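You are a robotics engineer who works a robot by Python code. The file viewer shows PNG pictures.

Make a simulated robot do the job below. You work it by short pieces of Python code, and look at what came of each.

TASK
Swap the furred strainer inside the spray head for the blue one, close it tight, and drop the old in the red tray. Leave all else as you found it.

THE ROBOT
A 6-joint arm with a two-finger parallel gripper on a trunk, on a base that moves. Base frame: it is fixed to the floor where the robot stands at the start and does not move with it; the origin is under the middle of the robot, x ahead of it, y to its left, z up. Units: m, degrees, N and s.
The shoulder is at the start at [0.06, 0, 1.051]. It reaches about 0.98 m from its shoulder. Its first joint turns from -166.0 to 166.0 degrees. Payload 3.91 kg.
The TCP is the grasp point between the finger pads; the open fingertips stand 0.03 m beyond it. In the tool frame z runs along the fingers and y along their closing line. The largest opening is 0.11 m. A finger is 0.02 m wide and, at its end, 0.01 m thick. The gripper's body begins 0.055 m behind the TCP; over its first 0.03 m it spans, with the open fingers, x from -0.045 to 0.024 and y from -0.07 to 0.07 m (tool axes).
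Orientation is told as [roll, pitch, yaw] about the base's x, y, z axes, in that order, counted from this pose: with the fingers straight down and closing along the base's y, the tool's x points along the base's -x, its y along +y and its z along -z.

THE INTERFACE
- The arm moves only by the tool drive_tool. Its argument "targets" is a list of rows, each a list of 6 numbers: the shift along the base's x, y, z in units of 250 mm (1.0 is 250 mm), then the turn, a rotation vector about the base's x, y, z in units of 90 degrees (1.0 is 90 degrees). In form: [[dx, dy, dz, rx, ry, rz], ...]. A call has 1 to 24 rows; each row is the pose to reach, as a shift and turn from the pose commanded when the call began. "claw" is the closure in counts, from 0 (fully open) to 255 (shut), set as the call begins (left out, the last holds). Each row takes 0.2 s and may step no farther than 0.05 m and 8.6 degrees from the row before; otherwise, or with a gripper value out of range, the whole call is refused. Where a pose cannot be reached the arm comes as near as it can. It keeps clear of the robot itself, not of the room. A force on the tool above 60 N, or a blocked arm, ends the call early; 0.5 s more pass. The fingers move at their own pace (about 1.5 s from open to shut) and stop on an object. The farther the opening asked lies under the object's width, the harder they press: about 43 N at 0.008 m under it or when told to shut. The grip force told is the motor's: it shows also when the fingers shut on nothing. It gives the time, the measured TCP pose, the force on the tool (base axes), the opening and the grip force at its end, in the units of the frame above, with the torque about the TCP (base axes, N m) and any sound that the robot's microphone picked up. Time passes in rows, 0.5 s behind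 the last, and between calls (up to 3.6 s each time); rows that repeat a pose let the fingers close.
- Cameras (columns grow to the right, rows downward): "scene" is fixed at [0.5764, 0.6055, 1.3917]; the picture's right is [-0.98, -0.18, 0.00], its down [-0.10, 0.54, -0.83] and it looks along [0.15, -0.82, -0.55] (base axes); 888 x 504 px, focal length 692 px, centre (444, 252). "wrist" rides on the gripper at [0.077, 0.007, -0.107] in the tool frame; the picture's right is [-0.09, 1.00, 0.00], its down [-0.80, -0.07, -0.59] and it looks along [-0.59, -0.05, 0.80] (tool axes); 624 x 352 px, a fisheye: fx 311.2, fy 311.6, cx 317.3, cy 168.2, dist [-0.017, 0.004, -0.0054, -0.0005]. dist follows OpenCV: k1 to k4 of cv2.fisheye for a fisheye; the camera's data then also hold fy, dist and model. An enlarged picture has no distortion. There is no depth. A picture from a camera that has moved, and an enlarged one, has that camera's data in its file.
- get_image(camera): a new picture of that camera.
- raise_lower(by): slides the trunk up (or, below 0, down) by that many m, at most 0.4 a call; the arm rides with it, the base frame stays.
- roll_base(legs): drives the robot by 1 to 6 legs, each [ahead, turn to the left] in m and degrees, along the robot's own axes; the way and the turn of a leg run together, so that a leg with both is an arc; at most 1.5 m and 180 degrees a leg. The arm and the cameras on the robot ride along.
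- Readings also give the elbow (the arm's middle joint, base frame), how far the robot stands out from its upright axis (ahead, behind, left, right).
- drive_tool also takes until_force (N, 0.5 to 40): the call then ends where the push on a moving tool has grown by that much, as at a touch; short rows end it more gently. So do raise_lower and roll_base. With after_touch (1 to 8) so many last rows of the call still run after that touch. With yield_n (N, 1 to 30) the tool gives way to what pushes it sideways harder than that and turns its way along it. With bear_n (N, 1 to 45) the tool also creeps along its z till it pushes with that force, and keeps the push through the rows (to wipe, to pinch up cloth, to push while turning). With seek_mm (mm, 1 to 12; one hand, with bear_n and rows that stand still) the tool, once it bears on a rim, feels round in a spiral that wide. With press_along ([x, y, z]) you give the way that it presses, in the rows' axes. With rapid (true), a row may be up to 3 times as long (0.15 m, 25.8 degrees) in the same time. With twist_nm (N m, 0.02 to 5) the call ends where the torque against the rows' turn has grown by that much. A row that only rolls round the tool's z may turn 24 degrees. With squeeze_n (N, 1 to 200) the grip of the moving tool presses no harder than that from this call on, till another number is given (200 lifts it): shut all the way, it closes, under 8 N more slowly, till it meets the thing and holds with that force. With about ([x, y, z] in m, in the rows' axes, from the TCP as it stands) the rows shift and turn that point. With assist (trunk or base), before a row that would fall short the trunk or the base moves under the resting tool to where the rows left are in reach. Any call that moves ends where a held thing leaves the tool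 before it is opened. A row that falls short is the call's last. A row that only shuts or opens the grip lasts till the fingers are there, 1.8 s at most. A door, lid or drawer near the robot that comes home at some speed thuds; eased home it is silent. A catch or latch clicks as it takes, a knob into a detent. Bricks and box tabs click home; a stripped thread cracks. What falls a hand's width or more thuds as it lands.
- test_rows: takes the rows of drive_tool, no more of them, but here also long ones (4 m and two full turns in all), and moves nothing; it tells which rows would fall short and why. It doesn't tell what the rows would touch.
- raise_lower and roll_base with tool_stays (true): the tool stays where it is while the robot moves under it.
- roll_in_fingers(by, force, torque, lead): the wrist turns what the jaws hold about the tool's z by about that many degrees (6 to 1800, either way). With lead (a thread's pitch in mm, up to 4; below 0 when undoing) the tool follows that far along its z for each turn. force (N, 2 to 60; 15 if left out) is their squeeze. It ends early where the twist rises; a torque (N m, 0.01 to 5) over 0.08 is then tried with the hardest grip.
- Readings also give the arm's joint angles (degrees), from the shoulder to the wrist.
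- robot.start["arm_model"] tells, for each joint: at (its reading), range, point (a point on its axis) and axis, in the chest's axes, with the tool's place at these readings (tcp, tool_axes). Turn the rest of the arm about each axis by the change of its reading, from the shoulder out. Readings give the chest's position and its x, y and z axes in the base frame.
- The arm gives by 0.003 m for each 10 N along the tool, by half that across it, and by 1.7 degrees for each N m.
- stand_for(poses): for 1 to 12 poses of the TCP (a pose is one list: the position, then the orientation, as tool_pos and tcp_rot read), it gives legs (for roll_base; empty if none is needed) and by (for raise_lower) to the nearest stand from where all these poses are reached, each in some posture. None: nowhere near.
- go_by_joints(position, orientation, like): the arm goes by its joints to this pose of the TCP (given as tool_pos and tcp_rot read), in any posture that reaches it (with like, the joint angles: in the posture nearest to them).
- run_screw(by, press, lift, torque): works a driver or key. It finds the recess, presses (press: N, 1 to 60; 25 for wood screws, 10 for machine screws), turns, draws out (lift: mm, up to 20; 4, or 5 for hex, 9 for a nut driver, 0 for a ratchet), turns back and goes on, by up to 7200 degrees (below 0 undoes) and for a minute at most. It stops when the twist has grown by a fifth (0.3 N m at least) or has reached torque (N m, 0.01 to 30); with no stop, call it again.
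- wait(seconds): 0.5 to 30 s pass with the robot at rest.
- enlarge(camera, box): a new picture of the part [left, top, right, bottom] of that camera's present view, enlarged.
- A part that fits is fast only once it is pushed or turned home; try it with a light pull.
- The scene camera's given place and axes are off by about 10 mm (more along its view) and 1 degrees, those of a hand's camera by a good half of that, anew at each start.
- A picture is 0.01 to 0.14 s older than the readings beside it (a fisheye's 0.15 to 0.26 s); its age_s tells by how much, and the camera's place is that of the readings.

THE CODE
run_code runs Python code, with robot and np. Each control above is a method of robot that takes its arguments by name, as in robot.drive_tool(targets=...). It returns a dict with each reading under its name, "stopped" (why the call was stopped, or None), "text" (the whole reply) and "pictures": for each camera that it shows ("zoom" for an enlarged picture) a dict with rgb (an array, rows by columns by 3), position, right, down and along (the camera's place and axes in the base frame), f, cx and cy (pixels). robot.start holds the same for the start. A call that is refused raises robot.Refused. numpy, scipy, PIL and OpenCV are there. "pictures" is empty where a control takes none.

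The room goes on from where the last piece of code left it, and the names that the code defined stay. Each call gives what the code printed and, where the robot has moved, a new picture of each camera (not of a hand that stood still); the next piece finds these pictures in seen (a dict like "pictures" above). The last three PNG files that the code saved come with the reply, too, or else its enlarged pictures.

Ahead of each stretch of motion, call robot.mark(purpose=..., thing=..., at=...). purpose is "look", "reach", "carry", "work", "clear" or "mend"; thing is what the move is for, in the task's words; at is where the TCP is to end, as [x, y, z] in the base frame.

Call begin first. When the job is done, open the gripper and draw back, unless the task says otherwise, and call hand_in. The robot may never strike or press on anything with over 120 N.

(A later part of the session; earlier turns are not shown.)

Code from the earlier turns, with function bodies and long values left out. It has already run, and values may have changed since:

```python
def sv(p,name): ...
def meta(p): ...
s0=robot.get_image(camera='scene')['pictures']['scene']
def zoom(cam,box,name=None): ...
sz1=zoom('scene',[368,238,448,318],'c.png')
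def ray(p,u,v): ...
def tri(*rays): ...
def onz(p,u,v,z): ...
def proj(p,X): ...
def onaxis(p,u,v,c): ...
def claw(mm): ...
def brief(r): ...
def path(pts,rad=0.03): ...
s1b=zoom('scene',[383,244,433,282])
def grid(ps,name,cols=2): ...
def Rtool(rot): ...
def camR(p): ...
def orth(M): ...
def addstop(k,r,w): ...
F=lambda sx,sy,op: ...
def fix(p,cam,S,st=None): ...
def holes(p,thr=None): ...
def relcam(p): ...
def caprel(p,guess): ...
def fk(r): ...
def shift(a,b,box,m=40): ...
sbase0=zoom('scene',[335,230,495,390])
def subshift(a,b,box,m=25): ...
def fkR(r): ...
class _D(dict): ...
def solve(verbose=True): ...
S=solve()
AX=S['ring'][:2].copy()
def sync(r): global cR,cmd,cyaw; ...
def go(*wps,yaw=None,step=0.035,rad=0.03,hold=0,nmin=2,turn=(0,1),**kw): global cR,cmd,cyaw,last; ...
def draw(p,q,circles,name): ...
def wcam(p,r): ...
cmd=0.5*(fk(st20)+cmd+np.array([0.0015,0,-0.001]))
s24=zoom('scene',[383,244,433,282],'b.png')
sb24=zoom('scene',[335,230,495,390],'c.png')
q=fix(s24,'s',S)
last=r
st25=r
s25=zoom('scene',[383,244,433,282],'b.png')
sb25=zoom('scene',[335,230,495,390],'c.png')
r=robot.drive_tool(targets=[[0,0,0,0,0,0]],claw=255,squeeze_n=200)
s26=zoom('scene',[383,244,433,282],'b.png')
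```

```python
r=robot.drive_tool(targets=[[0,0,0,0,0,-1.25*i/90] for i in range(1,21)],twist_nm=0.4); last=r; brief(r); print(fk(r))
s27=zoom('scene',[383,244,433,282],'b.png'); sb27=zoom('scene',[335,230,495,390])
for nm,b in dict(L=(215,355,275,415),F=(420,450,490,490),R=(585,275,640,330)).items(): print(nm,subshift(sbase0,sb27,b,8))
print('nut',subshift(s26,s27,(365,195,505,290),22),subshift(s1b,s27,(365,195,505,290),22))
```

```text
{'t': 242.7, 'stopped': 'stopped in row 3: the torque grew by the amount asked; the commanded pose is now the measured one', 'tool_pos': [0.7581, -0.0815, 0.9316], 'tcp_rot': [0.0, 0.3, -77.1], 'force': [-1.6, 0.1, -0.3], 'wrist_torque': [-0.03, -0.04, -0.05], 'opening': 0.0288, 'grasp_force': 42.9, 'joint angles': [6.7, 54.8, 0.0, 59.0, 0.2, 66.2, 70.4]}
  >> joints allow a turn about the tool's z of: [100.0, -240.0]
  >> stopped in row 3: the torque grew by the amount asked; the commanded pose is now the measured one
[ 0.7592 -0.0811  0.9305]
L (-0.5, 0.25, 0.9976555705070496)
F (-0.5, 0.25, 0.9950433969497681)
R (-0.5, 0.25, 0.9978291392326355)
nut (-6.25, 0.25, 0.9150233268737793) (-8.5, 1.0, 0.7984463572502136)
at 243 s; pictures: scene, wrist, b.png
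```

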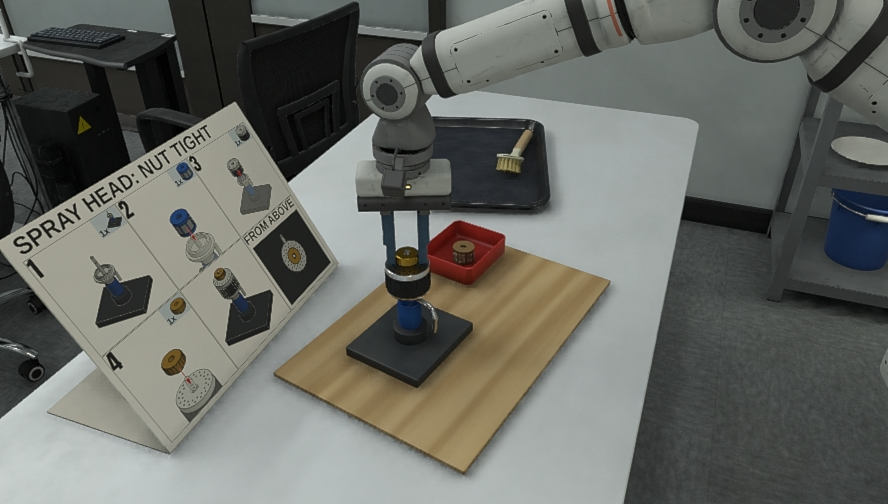

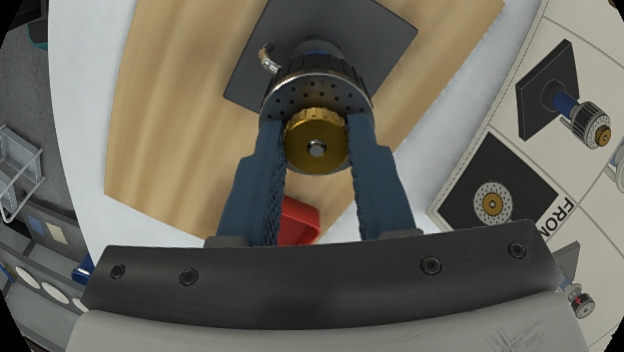

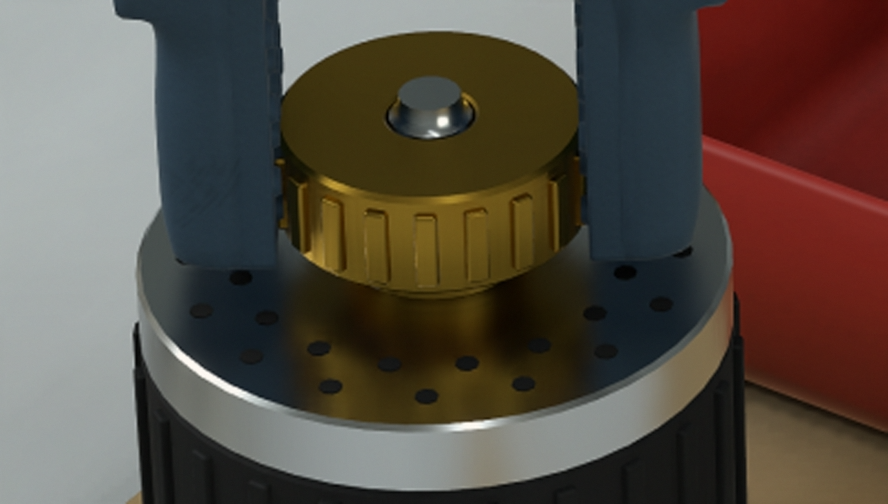

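```python
sync(last)
robot.mark(purpose='clear',thing='spray head',at=[0.62,-0.14,1.04])
r=robot.drive_tool(targets=[[0,0,0,0,0,0]],claw=claw(46)); brief(r)
r=go([cmd[0],cmd[1],1.01],[0.62,-0.14,1.04],rad=0.04,step=0.04,claw=0)
r=robot.wait(seconds=0.5); brief(r)
s28=zoom('scene',[368,238,448,318]); grid([sz1,s28],'a.png',cols=1)
sE=robot.get_image(camera='scene')['pictures']['scene']; grid([s0,sE],'b.png',cols=1)
s28b=zoom('scene',[383,244,433,282]); print(subshift(s27,s28b,(365,195,505,290),22))
zoom('scene',[335,205,535,395],'c.png');
```

```text
{'t': 243.4, 'stopped': None, 'tool_pos': [0.7577, -0.0816, 0.9321], 'tcp_rot': [0.0, 0.3, -77.1], 'force': [-1.0, -0.5, -0.5], 'wrist_torque': [0.0, 0.0, -0.04], 'opening': 0.0465, 'grasp_force': 0.2, 'joint angles': [6.7, 54.8, 0.0, 59.1, 0.2, 66.1, 70.4]}
  >> mean force: [-0.32, -0.17, -0.68]
  >> joints allow a turn about the tool's z of: [100.0, -240.0]
cmd [ 0.62 -0.14  1.04] -77.1 fk [ 0.6197 -0.1384  1.0396]
{'t': 245.6, 'stopped': None, 'tool_pos': [0.6185, -0.1394, 1.0413], 'tcp_rot': [0.1, 0.2, -77.1], 'force': [-0.4, -0.7, -0.1], 'wrist_torque': [0.02, 0.03, 0.0], 'opening': 0.11, 'grasp_force': 0.1, 'joint angles': [14.0, 29.4, 0.0, 87.9, 0.2, 62.7, 63.1]}
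  >> joints allow a turn about the tool's z of: [110.0, -230.0]
{'t': 246.1, 'stopped': None, 'tool_pos': [0.619, -0.1394, 1.041], 'tcp_rot': [-0.1, 0.3, -77.1], 'force': [-0.2, 0.3, -0.4], 'wrist_torque': [-0.02, 0.0, 0.05], 'opening': 0.11, 'grasp_force': 0.0, 'joint angles': [14.0, 29.5, 0.0, 87.7, 0.2, 62.8, 63.1]}
  >> mean force: [0.27, -0.22, 0.26]
(0.0, -0.25, 0.8859938979148865)
at 246 s; pictures: scene, wrist, a.png, b.png, c.png
```

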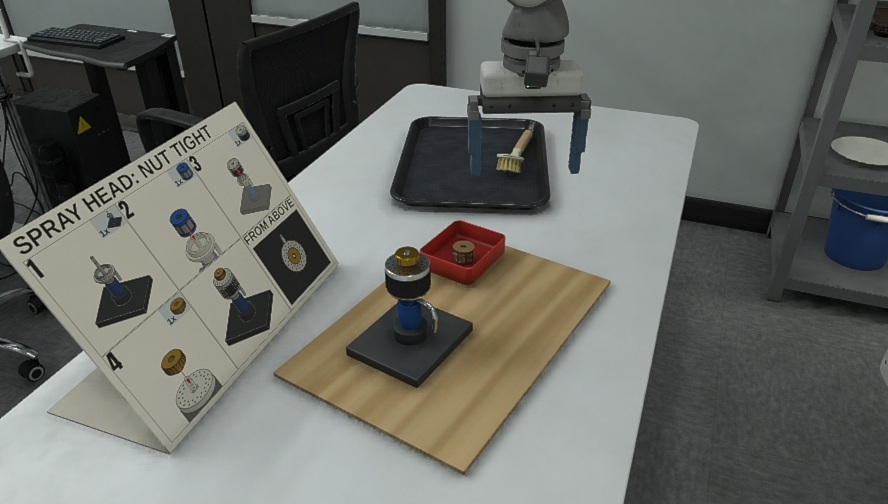

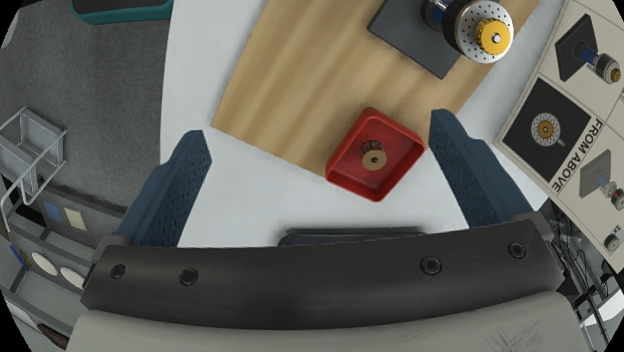

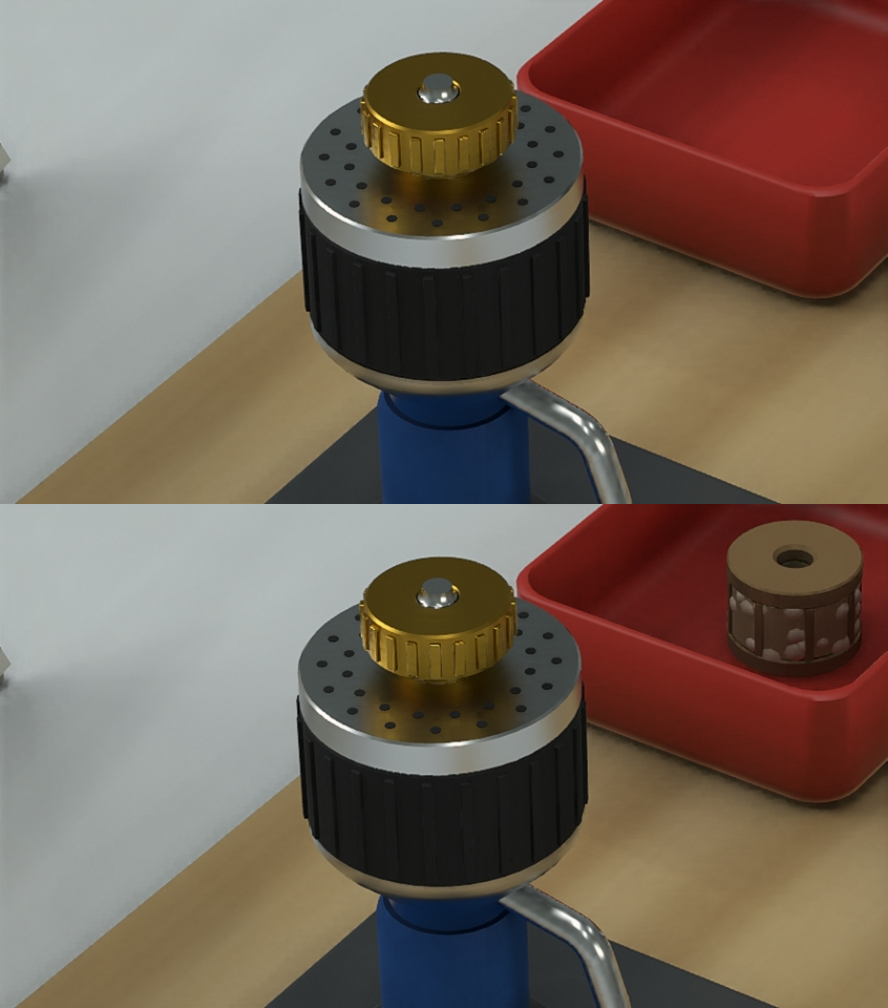

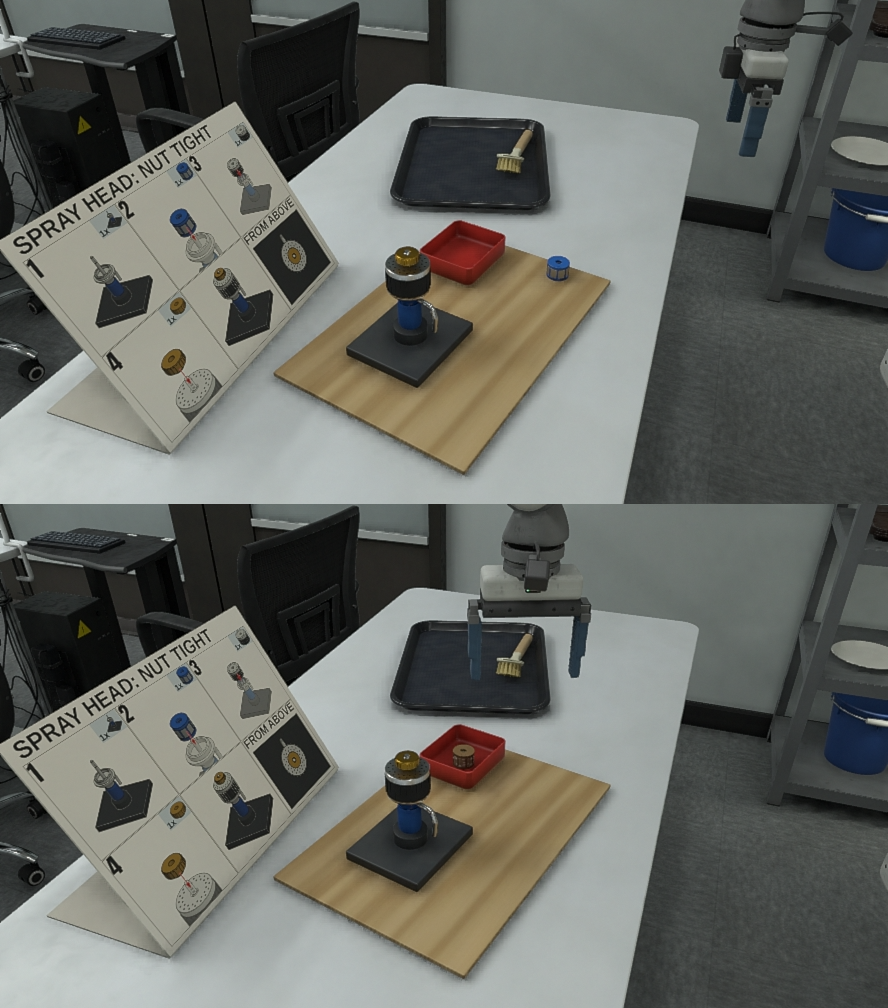

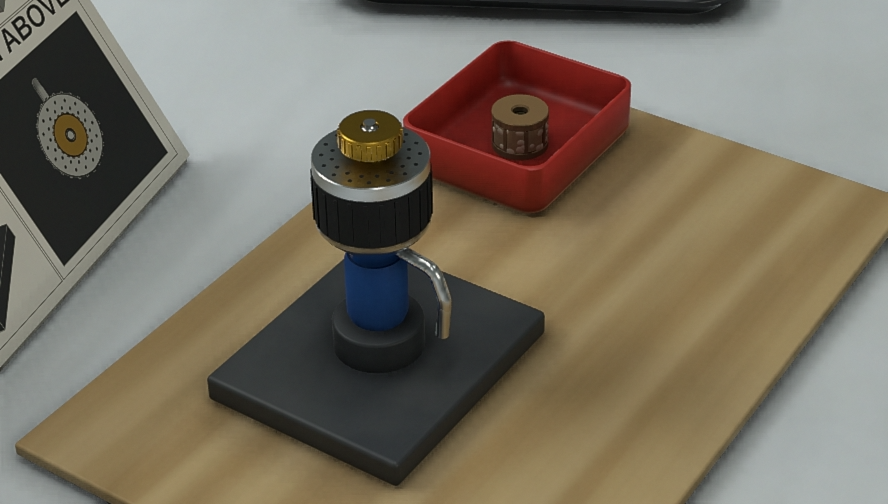

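Request:
hand_in()

```text
Handed in.
```

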